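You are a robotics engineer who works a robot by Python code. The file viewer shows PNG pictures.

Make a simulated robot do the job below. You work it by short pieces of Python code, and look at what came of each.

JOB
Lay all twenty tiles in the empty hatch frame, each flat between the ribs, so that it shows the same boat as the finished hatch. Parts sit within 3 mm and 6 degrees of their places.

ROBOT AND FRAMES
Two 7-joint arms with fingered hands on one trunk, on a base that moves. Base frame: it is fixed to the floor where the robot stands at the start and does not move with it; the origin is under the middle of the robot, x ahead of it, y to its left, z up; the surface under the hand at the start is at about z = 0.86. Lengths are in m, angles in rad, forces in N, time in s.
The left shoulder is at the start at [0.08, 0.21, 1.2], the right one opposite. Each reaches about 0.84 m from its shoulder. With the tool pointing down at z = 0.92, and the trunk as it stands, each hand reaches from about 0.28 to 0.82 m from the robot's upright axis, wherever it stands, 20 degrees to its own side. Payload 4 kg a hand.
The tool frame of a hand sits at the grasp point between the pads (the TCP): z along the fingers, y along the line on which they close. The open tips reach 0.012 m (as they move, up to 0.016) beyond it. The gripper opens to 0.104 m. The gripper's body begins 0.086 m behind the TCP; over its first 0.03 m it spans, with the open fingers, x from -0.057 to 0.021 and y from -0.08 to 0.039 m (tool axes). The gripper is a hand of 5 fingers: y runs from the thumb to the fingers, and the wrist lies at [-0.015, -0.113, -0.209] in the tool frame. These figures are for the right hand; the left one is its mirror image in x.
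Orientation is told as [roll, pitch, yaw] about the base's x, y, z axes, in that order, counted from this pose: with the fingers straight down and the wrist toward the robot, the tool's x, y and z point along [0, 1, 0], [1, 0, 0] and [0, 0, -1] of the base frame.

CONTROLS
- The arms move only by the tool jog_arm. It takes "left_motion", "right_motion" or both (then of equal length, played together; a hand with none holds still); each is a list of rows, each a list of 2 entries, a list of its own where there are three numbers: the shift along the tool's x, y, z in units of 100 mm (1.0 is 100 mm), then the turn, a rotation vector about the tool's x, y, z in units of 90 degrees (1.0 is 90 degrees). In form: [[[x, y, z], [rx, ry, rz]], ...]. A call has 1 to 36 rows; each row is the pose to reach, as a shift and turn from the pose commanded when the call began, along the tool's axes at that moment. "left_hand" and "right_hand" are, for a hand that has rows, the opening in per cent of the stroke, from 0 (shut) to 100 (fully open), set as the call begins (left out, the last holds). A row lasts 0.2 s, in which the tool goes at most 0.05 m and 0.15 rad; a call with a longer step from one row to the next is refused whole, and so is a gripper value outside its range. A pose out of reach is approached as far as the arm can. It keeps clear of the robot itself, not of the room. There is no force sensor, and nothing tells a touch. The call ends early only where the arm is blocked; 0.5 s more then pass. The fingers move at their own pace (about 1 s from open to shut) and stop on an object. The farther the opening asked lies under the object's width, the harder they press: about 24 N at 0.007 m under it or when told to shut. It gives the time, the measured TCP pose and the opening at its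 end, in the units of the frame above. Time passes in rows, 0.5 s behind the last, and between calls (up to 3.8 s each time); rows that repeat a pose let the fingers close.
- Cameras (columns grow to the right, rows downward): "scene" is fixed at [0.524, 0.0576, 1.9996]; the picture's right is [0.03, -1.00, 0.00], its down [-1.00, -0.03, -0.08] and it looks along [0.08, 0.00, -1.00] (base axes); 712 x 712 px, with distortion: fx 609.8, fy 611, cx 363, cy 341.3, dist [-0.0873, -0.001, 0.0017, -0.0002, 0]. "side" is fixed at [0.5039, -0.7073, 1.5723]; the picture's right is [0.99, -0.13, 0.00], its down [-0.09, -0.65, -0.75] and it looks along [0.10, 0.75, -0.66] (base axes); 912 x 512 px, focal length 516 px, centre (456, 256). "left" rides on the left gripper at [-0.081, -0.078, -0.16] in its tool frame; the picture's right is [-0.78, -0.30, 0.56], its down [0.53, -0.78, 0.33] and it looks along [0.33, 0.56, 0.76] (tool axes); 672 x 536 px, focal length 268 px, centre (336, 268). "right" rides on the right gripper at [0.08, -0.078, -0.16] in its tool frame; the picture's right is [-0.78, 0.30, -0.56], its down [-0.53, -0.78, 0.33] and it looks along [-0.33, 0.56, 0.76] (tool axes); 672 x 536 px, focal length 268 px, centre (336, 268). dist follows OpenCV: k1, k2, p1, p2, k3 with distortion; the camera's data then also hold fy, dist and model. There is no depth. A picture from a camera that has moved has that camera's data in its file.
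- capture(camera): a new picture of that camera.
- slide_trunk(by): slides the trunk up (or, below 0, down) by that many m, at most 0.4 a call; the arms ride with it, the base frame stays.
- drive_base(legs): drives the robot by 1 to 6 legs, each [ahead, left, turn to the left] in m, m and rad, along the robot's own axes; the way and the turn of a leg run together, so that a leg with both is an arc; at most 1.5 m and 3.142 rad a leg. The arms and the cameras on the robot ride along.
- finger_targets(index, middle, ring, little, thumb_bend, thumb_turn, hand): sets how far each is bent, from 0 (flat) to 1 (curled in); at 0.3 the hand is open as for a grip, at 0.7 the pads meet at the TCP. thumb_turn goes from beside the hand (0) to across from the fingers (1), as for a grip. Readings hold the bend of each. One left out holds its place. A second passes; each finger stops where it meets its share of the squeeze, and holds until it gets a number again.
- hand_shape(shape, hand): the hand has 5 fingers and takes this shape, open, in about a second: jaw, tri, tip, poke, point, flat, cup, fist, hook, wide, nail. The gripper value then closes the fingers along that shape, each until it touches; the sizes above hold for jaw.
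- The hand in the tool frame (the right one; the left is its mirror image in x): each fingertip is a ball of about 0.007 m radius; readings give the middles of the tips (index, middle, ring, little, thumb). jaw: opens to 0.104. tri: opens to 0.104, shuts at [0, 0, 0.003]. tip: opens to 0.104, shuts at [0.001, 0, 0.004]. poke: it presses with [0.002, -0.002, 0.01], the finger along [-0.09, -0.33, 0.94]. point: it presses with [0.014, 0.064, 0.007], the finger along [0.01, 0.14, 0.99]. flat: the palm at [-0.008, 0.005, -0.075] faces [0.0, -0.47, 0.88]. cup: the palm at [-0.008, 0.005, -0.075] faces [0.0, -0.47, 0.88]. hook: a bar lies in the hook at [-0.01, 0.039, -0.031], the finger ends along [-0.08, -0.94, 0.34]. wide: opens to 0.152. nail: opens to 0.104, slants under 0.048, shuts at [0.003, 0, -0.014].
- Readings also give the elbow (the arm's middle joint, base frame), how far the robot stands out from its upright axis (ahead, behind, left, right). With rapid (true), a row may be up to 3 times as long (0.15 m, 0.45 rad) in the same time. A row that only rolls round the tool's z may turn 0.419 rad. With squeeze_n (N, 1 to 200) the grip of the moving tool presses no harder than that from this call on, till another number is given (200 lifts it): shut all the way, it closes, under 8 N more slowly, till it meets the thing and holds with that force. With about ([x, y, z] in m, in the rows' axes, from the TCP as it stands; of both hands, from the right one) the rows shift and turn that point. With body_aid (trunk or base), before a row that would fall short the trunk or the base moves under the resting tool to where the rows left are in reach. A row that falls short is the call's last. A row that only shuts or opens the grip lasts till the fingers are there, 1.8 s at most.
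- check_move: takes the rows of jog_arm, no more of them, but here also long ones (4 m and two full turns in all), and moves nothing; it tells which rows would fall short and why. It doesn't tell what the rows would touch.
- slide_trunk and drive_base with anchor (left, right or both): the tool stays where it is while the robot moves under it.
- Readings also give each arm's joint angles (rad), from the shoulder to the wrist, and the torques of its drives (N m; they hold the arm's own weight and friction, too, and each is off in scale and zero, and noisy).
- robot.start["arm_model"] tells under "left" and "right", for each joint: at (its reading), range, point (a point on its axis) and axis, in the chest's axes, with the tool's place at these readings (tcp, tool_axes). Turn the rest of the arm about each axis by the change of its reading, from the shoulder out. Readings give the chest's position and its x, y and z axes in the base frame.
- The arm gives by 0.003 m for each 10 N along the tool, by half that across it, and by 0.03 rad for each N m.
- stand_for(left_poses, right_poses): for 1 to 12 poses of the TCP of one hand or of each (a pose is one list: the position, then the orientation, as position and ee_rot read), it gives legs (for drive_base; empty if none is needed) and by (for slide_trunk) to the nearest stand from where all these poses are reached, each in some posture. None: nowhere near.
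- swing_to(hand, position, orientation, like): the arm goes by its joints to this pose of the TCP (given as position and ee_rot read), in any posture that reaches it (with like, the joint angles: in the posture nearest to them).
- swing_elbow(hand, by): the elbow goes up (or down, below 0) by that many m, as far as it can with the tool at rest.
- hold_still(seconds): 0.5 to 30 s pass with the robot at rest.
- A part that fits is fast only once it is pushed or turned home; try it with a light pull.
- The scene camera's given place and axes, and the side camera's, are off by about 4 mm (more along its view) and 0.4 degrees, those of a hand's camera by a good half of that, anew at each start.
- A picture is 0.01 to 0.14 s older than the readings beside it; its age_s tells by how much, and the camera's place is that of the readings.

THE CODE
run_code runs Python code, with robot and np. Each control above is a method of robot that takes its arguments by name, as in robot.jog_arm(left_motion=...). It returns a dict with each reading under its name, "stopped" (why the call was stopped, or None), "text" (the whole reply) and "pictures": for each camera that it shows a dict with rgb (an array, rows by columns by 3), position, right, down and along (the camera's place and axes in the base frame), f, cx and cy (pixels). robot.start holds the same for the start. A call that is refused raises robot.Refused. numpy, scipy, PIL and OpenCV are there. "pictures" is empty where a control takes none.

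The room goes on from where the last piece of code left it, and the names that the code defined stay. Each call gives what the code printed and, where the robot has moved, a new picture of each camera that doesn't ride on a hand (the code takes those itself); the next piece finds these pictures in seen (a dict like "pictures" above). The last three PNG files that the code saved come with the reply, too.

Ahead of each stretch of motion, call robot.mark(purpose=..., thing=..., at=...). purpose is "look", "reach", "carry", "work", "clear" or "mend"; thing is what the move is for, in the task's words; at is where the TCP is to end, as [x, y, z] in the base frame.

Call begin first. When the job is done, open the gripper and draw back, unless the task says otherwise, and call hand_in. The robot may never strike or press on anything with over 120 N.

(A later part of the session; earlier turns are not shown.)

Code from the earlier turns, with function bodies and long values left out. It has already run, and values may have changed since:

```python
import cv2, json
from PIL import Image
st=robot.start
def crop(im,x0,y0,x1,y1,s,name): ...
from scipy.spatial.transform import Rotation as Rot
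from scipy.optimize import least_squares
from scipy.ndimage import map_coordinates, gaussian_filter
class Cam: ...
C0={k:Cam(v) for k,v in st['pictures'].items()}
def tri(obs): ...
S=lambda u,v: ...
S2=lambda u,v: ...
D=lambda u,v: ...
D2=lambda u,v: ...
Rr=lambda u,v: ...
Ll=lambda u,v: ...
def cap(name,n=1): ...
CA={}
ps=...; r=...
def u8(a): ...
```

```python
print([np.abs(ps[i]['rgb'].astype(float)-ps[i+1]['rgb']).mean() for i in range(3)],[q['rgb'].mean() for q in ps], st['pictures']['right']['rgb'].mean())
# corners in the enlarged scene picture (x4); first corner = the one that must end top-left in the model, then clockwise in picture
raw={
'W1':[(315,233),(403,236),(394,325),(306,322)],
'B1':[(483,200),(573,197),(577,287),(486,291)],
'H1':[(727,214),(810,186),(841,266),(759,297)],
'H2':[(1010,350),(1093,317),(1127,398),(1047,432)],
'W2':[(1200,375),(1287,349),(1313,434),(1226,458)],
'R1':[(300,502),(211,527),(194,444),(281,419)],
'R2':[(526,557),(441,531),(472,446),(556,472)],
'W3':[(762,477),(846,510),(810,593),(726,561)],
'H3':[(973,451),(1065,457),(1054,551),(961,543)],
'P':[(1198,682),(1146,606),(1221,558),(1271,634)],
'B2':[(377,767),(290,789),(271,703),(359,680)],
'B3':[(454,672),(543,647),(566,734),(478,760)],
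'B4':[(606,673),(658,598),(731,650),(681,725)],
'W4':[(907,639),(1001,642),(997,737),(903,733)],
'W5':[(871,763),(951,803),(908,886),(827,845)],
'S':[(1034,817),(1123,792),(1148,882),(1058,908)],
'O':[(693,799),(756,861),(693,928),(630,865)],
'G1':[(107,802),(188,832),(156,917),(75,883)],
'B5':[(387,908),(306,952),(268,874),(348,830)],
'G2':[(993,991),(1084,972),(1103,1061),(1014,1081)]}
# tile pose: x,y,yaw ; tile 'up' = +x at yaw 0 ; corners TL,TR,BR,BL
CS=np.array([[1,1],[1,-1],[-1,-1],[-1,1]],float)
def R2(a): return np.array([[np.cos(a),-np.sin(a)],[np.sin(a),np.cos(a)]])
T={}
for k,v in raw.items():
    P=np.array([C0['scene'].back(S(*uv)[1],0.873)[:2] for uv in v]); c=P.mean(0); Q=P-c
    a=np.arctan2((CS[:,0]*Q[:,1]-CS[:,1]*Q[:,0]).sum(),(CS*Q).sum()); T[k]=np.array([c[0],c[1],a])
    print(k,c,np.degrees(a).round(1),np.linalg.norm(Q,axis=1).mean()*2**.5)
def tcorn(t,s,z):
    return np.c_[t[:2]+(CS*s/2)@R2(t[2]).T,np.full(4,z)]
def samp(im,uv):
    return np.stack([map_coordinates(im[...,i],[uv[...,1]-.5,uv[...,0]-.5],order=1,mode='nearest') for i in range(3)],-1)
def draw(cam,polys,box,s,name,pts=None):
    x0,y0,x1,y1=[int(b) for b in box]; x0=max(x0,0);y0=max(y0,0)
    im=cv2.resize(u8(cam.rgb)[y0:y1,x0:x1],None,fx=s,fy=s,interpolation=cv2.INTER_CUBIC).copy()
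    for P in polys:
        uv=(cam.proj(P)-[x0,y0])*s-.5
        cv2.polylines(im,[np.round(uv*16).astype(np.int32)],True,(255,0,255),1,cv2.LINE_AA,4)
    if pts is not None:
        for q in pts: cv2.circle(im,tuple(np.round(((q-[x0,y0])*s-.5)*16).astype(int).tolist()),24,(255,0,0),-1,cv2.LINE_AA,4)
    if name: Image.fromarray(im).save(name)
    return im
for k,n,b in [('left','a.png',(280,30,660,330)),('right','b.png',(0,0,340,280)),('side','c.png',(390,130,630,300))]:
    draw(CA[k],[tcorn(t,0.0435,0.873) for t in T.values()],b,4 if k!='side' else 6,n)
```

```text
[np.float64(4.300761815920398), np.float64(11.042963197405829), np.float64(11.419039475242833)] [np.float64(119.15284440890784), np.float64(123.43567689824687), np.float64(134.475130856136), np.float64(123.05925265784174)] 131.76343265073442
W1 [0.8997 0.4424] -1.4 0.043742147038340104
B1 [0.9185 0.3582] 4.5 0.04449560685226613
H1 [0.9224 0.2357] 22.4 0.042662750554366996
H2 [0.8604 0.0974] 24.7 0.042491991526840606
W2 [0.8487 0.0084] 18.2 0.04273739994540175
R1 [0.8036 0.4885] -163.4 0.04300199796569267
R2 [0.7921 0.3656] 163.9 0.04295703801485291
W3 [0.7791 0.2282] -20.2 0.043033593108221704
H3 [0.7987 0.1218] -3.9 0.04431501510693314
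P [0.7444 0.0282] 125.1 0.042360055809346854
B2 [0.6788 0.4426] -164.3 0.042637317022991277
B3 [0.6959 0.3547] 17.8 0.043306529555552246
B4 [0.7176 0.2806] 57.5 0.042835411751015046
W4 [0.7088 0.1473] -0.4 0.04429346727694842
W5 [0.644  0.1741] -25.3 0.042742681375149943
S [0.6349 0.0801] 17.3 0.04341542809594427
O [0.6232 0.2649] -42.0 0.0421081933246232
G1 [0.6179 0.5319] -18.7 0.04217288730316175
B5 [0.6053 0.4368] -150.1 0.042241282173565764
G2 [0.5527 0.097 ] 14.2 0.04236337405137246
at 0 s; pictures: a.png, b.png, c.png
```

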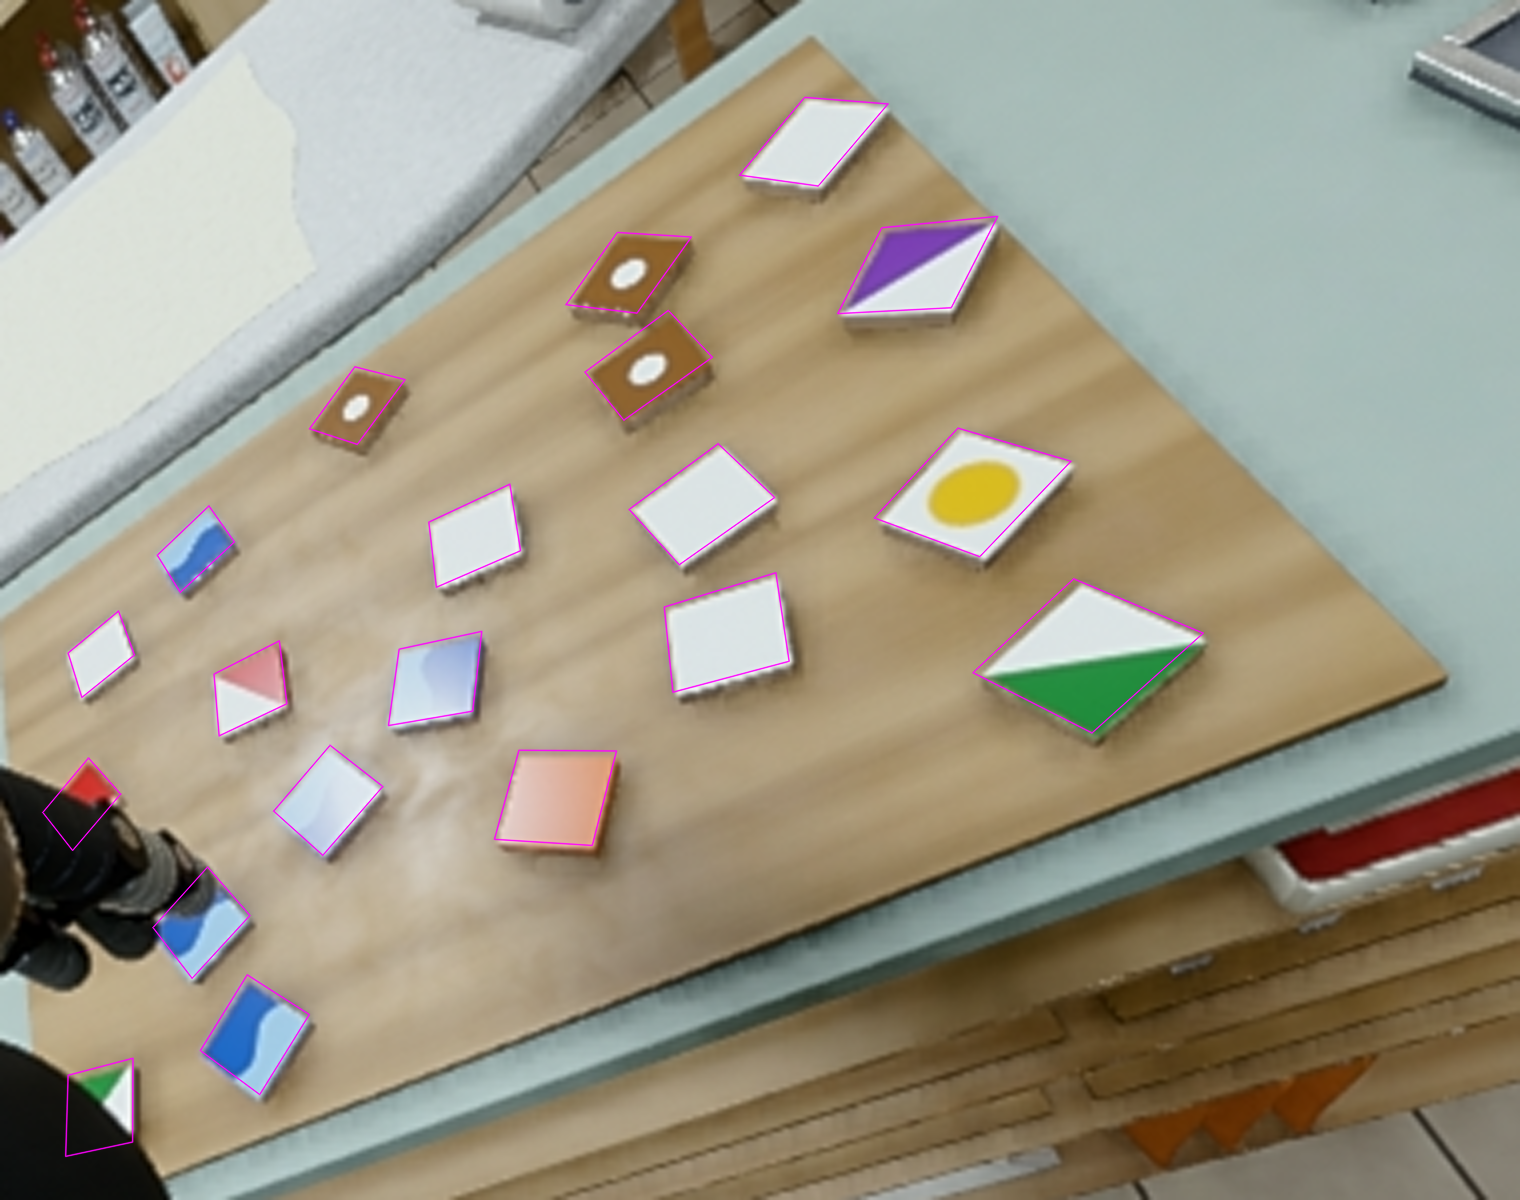

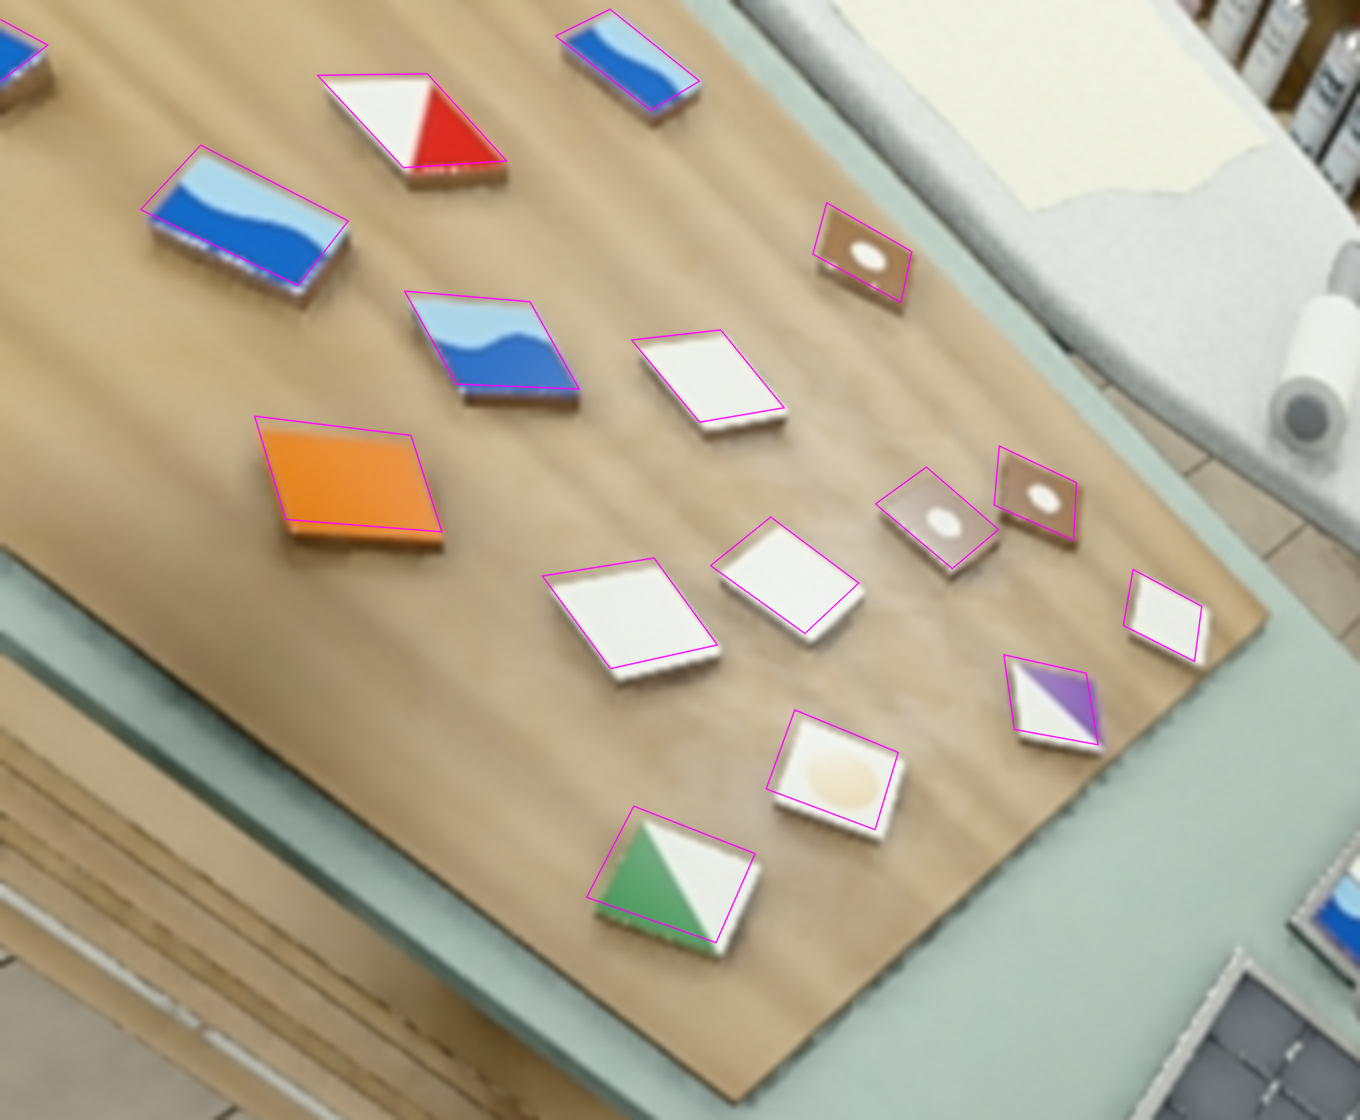

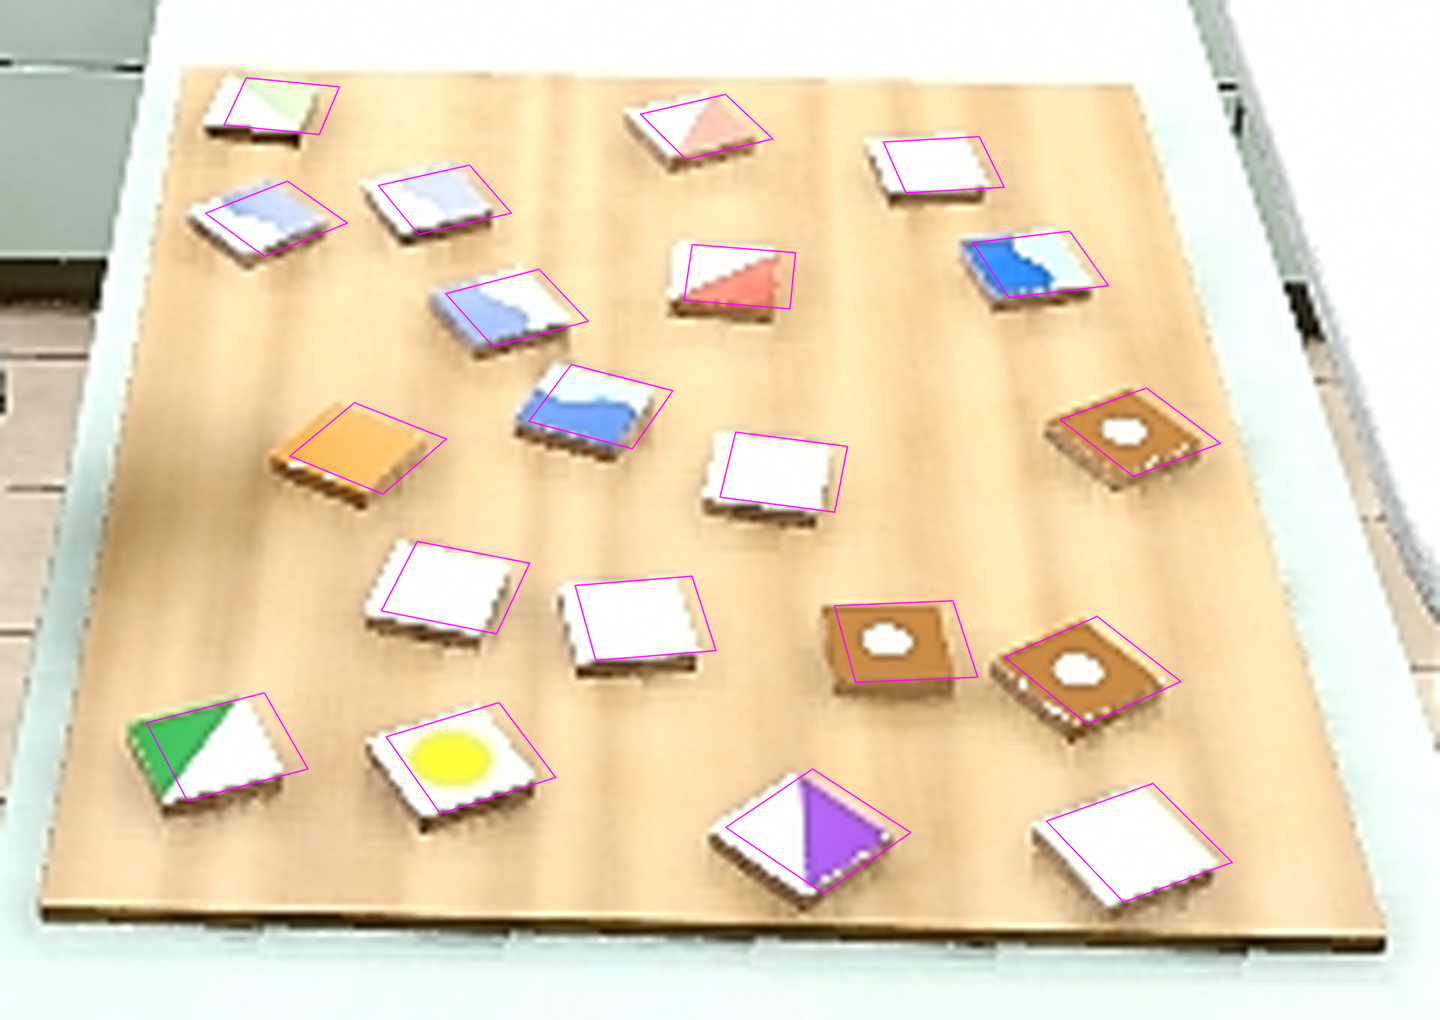

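```python
def edge_obs(cam,A,B,n=8,rng=2.0,lo=.15,hi=.85,thr=8):
    """find the strongest colour edge near the projected 3D segment A-B; returns t, uv found, normal, strength"""
    t=np.linspace(lo,hi,n); P=A+(B-A)*t[:,None]; uv=cam.proj(P)
    d=cam.proj(P+(B-A)*1e-3)-uv; d/=np.linalg.norm(d,axis=1)[:,None]; nr=np.c_[-d[:,1],d[:,0]]
    o=np.arange(-rng-.5,rng+.51,.125)
    pr=sum(samp(cam.rgb,uv[:,None]+nr[:,None]*o[None,:,None]+d[:,None]*a) for a in(-.7,0,.7))/3
    g=np.linalg.norm(pr[:,8:]-pr[:,:-8],axis=2); oo=o[4:-4]
    out=[]
    H,W=cam.rgb.shape[:2]
    for i in range(n):
        j=g[i].argmax()
        if j==0 or j==len(oo)-1 or g[i,j]<thr or not(3<uv[i,0]<W-3 and 3<uv[i,1]<H-3): continue
        w=np.clip(g[i]-.7*g[i,j],0,None)*(np.abs(oo-oo[j])<1.01)
        out.append((t[i],uv[i]+nr[i]*(w@oo/w.sum()),nr[i],g[i,j]))
    return out
names=list(T); cams=['scene','side','left','right']
skip={'left':{'R1','B2','G1'},'right':{'R1','B2','G1','B5','W1'},'side':set(),'scene':set()}
sig={'scene':[.003,.003,.006,.005,.005,.005],'side':[.003,.003,.006,.005,.005,.005],'left':[.0017,.0017,.003,.003,.003,.003],'right':[.0017,.0017,.003,.003,.003,.003]}
dC={k:np.zeros(6) for k in cams}
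dC['side'][4]=2.8/516; dC['right'][4]=-1.8/268; dC['right'][3]=2/268
TS=0.043; ZT=0.873; bias={k:0. for k in cams}
for it,rng in enumerate([2.5,2,1.5,1.2,1.2]):
    O=[]
    for ci,k in enumerate(cams):
        c=CA[k].moved(dC[k])
        for ti,n in enumerate(names):
            if n in skip[k] or (n[0]=='H' and k!='scene'): continue
            Q=tcorn(T[n],TS,ZT)
            for e in range(4):
                for t,uv,nr,g in edge_obs(c,Q[e],Q[(e+1)%4],6,rng,thr=20):
                    l=CS[e]+(CS[(e+1)%4]-CS[e])*t; O.append([ci,ti,*l,*uv,*nr])
    O=np.array(O); ci=O[:,0].astype(int); ti=O[:,1].astype(int)
    def res(x):
        tt=x[:60].reshape(20,3)[ti]; l=O[:,2:4]*x[60]/2; cs,sn=np.cos(tt[:,2]),np.sin(tt[:,2])
        P=np.c_[tt[:,0]+cs*l[:,0]-sn*l[:,1],tt[:,1]+sn*l[:,0]+cs*l[:,1],np.full(len(O),x[61])]
        r=np.zeros(len(O)); pr=[]
        for j,k in enumerate(cams):
            m=ci==j; d=x[62+6*j:68+6*j]
            r[m]=((CA[k].moved(d).proj(P[m])-O[m,4:6])*O[m,6:8]).sum(1)/.3
            pr.append(d/sig[k])
        r=np.sign(r)*np.sqrt(2*np.log1p(r*r/2))
        return np.r_[r,np.concatenate(pr)]
    x0=np.r_[np.concatenate([T[n] for n in names]),TS,ZT,np.concatenate([dC[k] for k in cams])]
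    s=least_squares(res,x0,x_scale=1e-3); x=s.x
    for i,n in enumerate(names): T[n]=x[3*i:3*i+3].copy()
    TS,ZT=x[60:62]
    for j,k in enumerate(cams): dC[k]=x[62+6*j:68+6*j].copy()
    print(it,len(O),TS,ZT,[np.std(s.fun[:len(O)][ci==j]).round(2) for j in range(4)])
for k in cams: print(k,dC[k]*1000)
for n in names: print(n,T[n][:2],np.degrees(T[n][2]).round(1))
def rect(cam,c,a,w,h,z,res=0.0002):
    u=(np.arange(int(w/res))+.5)*res-w/2; v=(np.arange(int(h/res))+.5)*res-h/2
    U,V=np.meshgrid(u,v); L=np.stack([-V,-U],-1)@R2(a).T+c
    uv=cam.proj(np.concatenate([L,np.full(L.shape[:2]+(1,),z)],-1)).astype(np.float32)-.5
    return u8(cv2.remap(cam.rgb.astype(np.float32),uv[...,0],uv[...,1],cv2.INTER_CUBIC))
cs_=CA['scene'].moved(dC['scene'])
ims=[rect(cs_,T[n][:2],T[n][2],.056,.056,ZT) for n in sorted(names)]
Image.fromarray(np.vstack([np.hstack(ims[i*5:i*5+5]) for i in range(4)])).save('a.png'); print(sorted(names))
Image.fromarray(rect(cs_,np.array([.784,-.262]),np.radians(-9.5),.27,.22,ZT-.001)).save('b.png')
draw(CA['right'].moved(dC['right']),[tcorn(t,TS,ZT) for t in T.values()]+[tcorn(t,TS,ZT-.008) for t in T.values()],(0,0,200,200),7,'c.png');
```

```text
0 1415 0.04325395951629334 0.8731126250466562 [np.float64(0.76), np.float64(0.79), np.float64(0.68), np.float64(0.99)]
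1 1476 0.04325581315465165 0.8732374146618609 [np.float64(0.74), np.float64(0.71), np.float64(0.67), np.float64(0.69)]
2 1484 0.04324590923228569 0.8732987814975839 [np.float64(0.72), np.float64(0.69), np.float64(0.65), np.float64(0.65)]
3 1477 0.0432365821265492 0.8733944540317223 [np.float64(0.67), np.float64(0.66), np.float64(0.63), np.float64(0.63)]
4 1477 0.04323484229972906 0.8734048731059695 [np.float64(0.67), np.float64(0.66), np.float64(0.63), np.float64(0.64)]
scene [ 2.7005  0.3042 -4.9852 -4.0971  0.2785 -1.1634]
side [0.4284 1.2173 5.0162 0.44   1.9648 0.2207]
left [ 0.315   0.6594 -2.4225  0.2379  3.8763 -0.8003]
right [-0.4967 -1.3033  0.7587 -2.5883 -5.7831  0.2332]
W1 [0.8949 0.441 ] -1.8
B1 [0.9146 0.3565] 5.6
H1 [0.9176 0.2351] 24.0
H2 [0.8556 0.0948] 24.2
W2 [0.8447 0.0058] 17.5
R1 [0.7989 0.4868] -163.3
R2 [0.7872 0.3641] 164.2
W3 [0.7745 0.226 ] -19.7
H3 [0.7936 0.1195] -7.4
P [0.7398 0.0256] 124.5
B2 [0.6742 0.4414] -165.5
B3 [0.6913 0.353 ] 19.2
B4 [0.7133 0.2792] 57.8
W4 [0.7045 0.1444] -1.1
W5 [0.6394 0.1718] -24.3
S [0.6302 0.0773] 17.7
O [0.6182 0.2632] -41.0
G1 [0.6119 0.5309] -18.2
B5 [0.6    0.4352] -151.2
G2 [0.5474 0.0941] 13.1
['B1', 'B2', 'B3', 'B4', 'B5', 'G1', 'G2', 'H1', 'H2', 'H3', 'O', 'P', 'R1', 'R2', 'S', 'W1', 'W2', 'W3', 'W4', 'W5']
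at 0 s; pictures: a.png, b.png, c.png
```

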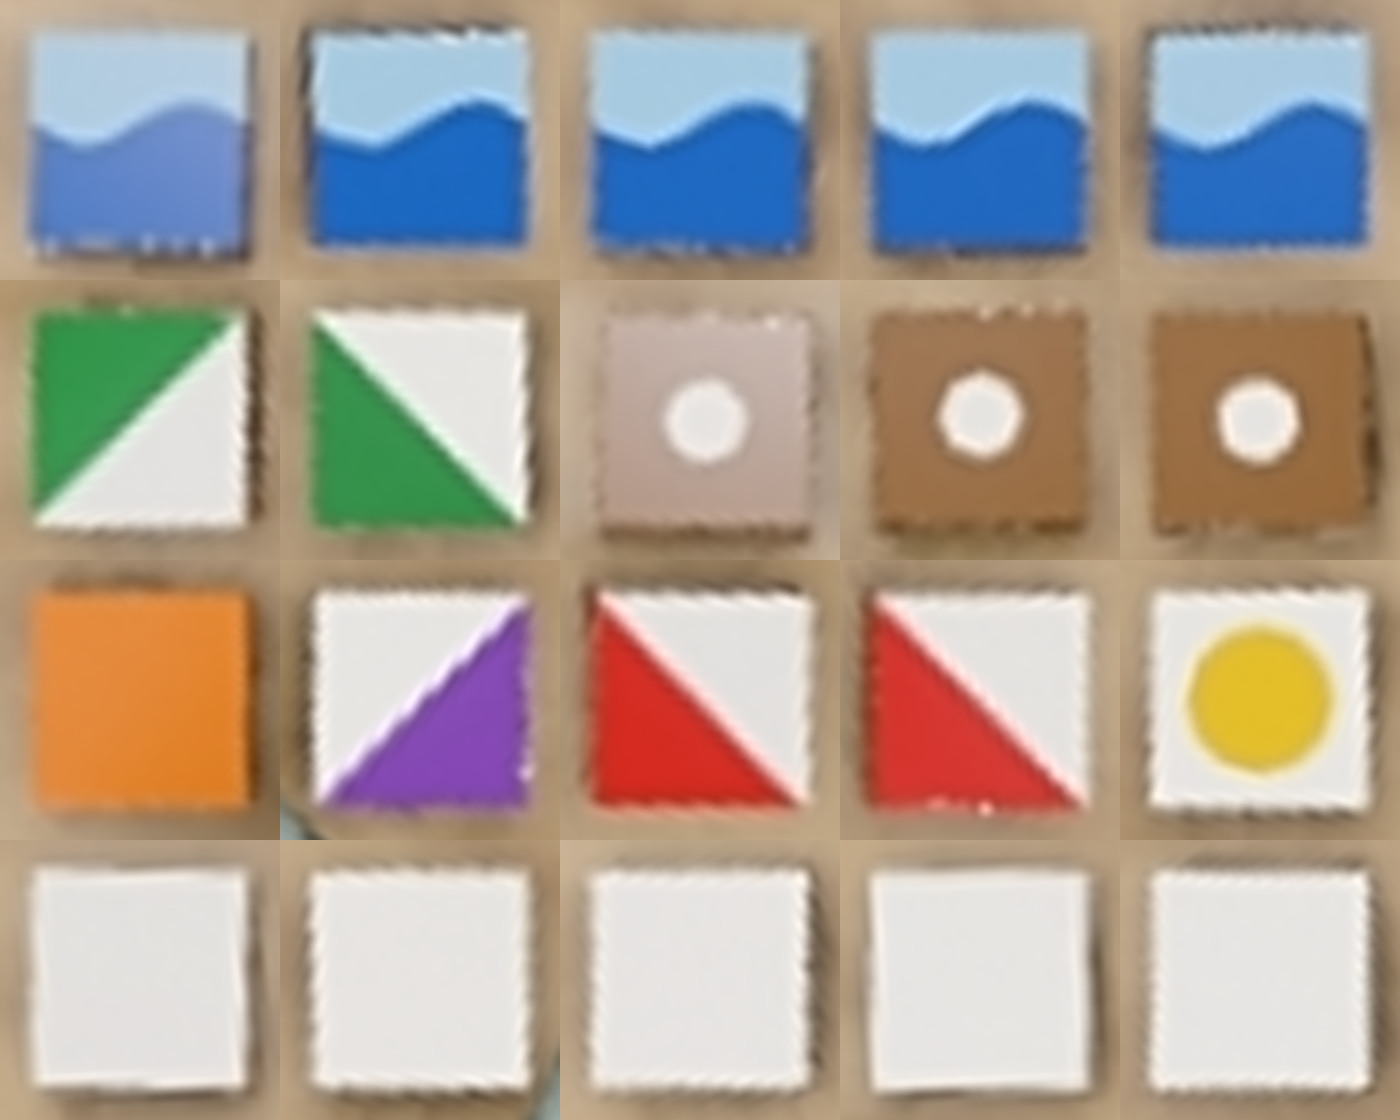

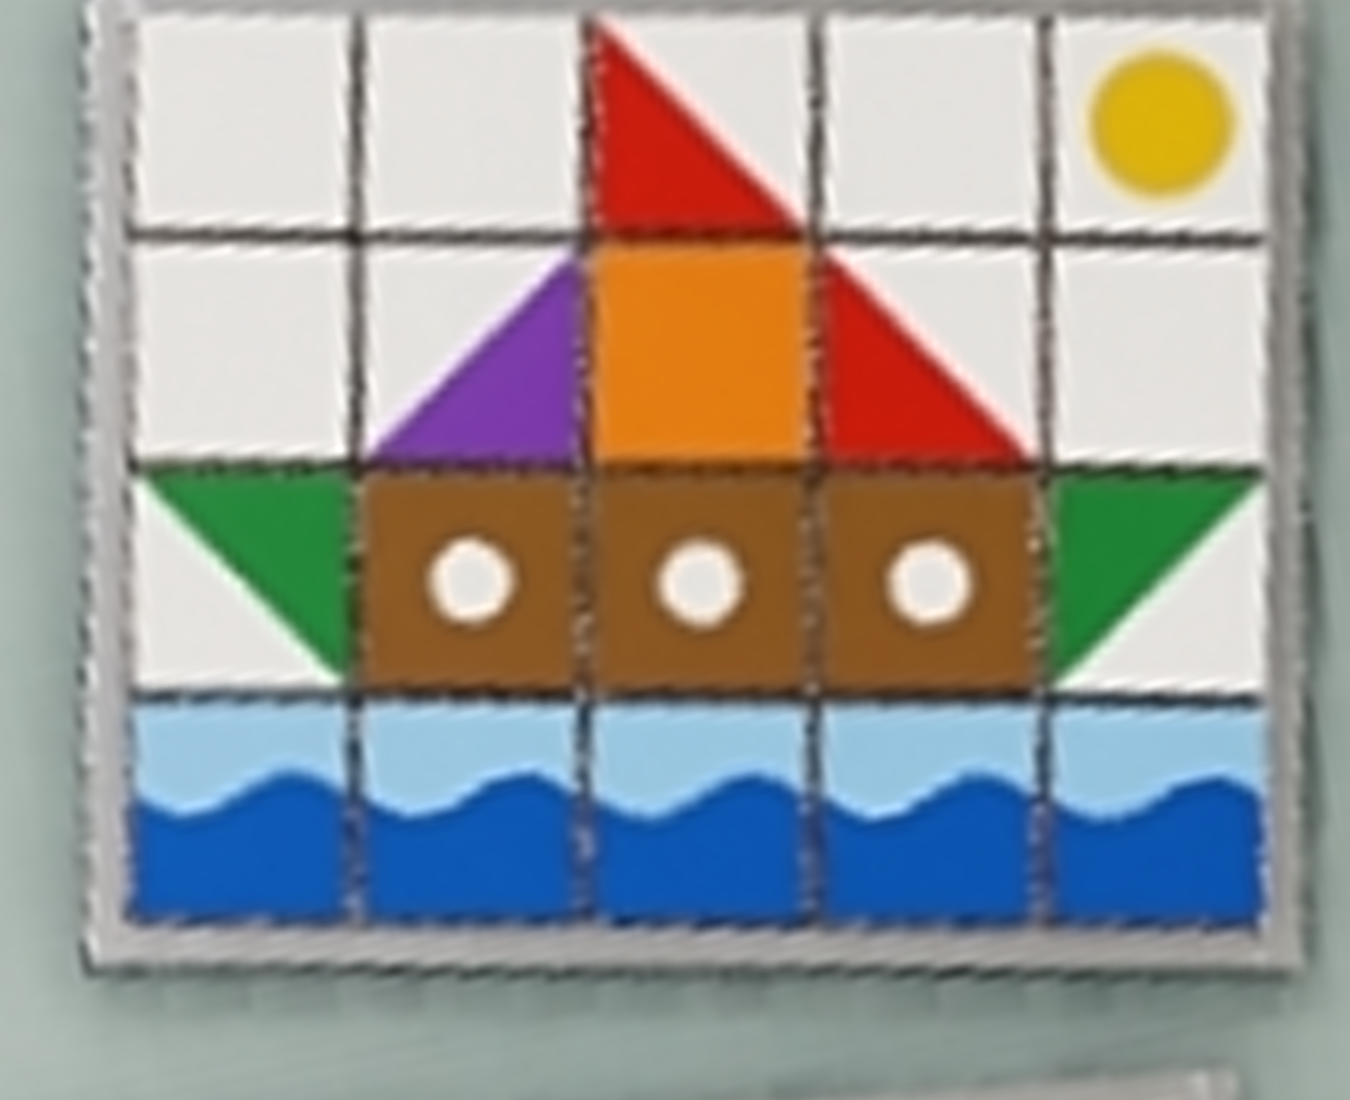

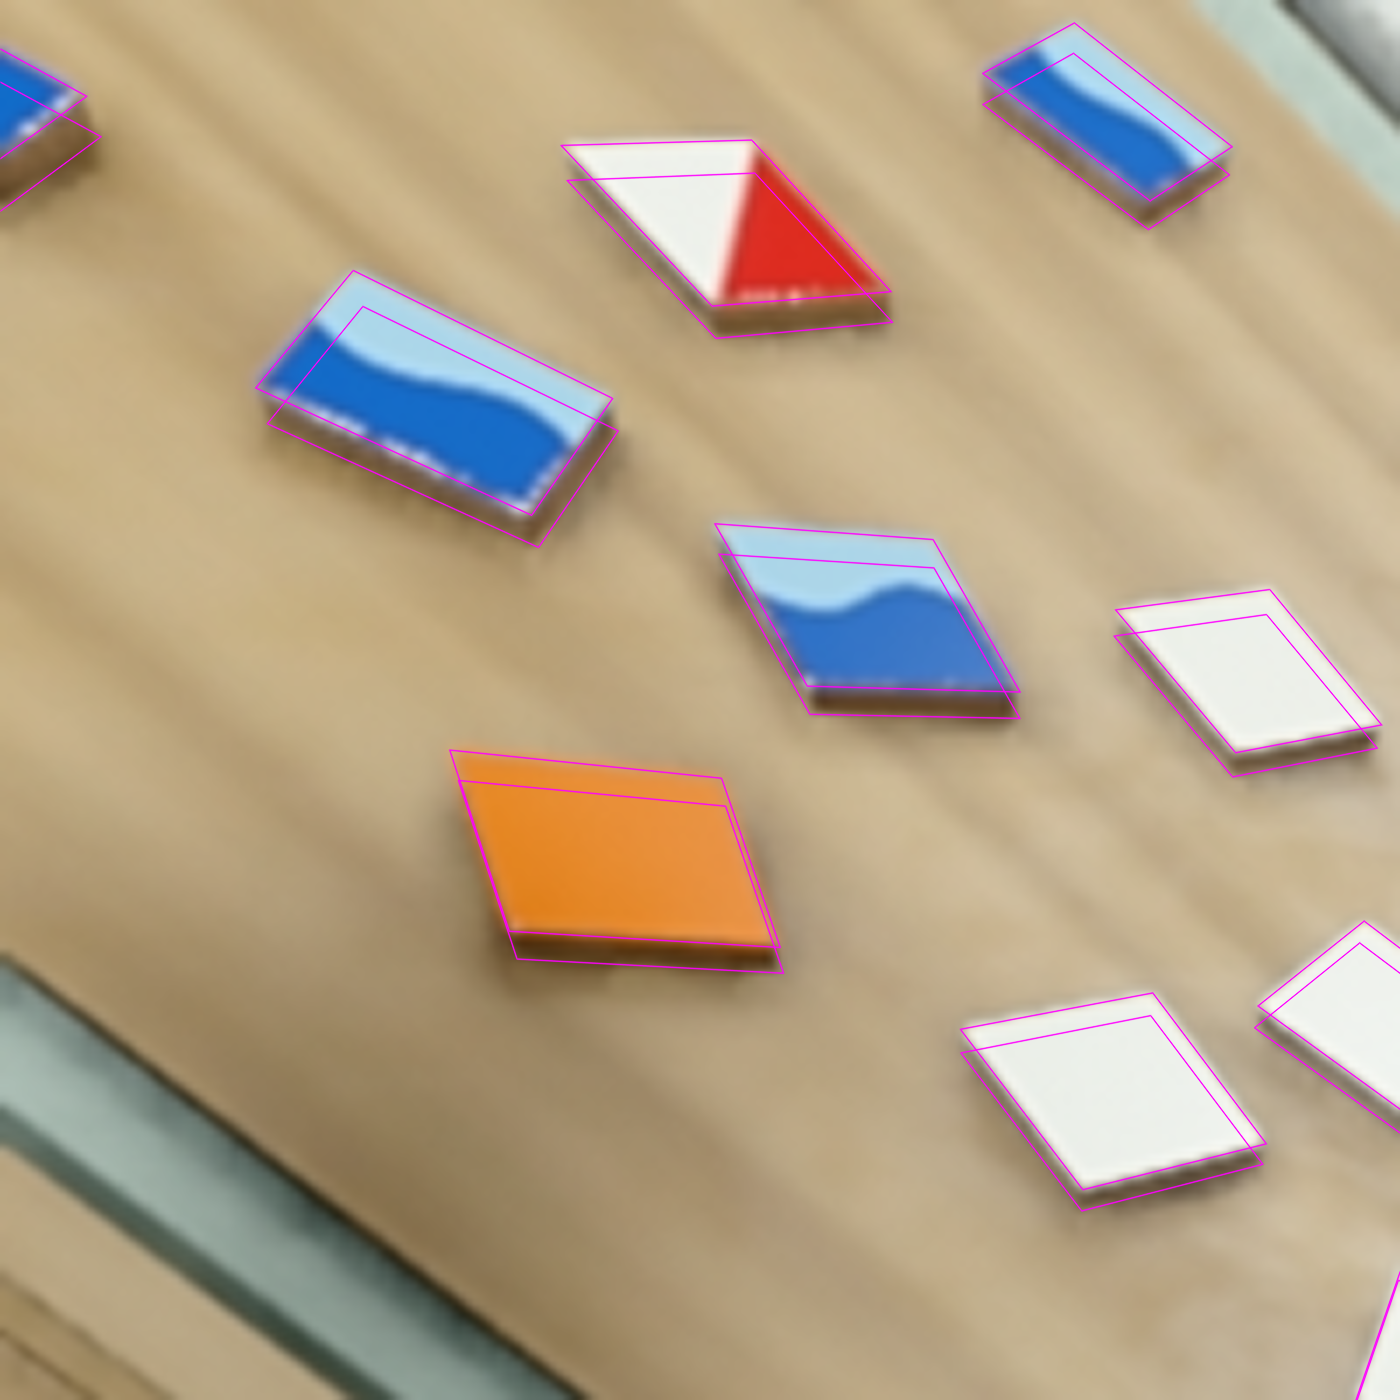

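```python
CB={k:CA[k].moved(dC[k]) for k in cams}
def TT(*o): return tri([(CB[k],np.array(uv,float)) for k,uv in o])
sA=lambda u,v:('scene',(435+u/8,290+v/8)); sB=lambda u,v:('side',(385+u/8,315+v/8)); sC=lambda u,v:('left',(560+u/10,v/10))
print('outer TL',TT(sA(163,92),sB(1012,92),sC(738,430)))
print('left bottom', [CB['left'].back(np.array(sC(726,490)[1]),z) for z in (.857,.859,.861)])
print('inner TL',TT(sA(194,131),sB(982,124),sC(860,415)))
print('inner BL',TT(sA(113,902),sB(160,155)))
print('inner BR',TT(sA(1068,1014),sB(130,1132)))
print('inner TR',TT(sA(1138,249),sB(1137,1084)))
for a,b in [((357,340),(796,294)),((340,535),(582,302)),((319,735),(366,310)),((937,412),(860,876)),((920,605),(620,886)),((900,800),(372,894))]:
    print('rib',TT(sA(*a),sB(*b)))
print('model',TT(('scene',(430+411/5,170+406/5)),('side',(380+818/4,310+230/4))),TT(('scene',(430+646/5,170+456/5)),('side',(380+855/4,310+430/4))))
Fc=np.array([.577,-.2255]);Fa=np.radians(-5)
for k,n in [('scene','a.png'),('side','b.png'),('right','c.png')]:
    Image.fromarray(rect(CB[k],Fc,Fa,.27,.22,.867)).save(n)
```

```text
outer TL (array([ 0.6854, -0.1144,  0.8685]), [array([-0.,  0.]), array([ 0.1, -0.1]), array([0.1, 0.1])])
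left bottom [array([ 0.687, -0.117,  0.857]), array([ 0.6855, -0.1152,  0.859 ]), array([ 0.6839, -0.1135,  0.861 ])]
inner TL (array([ 0.6766, -0.122 ,  0.8674]), [array([-0.,  0.]), array([-0.1,  0.1]), array([-0.2, -0.1])])
inner BL (array([ 0.496 , -0.1067,  0.8677]), [array([ 0., -0.]), array([-0.,  0.])])
inner BR (array([ 0.4766, -0.332 ,  0.8684]), [array([ 0. , -0.3]), array([-0.4,  0. ])])
inner TR (array([ 0.6567, -0.3474,  0.8688]), [array([ 0. , -0.2]), array([-0.3,  0. ])])
rib (array([ 0.6284, -0.1616,  0.8659]), [array([-0. ,  0.2]), array([ 0.2, -0. ])])
rib (array([ 0.5826, -0.1583,  0.8667]), [array([-0. ,  0.1]), array([ 0.1, -0. ])])
rib (array([ 0.5364, -0.1542,  0.8667]), [array([ 0. , -0.2]), array([-0.2,  0. ])])
rib (array([ 0.6159, -0.2994,  0.8677]), [array([-0. ,  0.1]), array([ 0.2, -0. ])])
rib (array([ 0.5706, -0.2957,  0.8681]), [array([ 0., -0.]), array([-0.,  0.])])
rib (array([ 0.5247, -0.2913,  0.8684]), [array([-0. ,  0.1]), array([ 0.1, -0. ])])
model (array([ 0.7844, -0.2204,  0.8724]), [array([-0. ,  0.2]), array([ 0.2, -0. ])]) (array([ 0.7688, -0.311 ,  0.8724]), [array([-0. ,  0.1]), array([ 0.2, -0. ])])
at 0 s; pictures: a.png, b.png, c.png
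```

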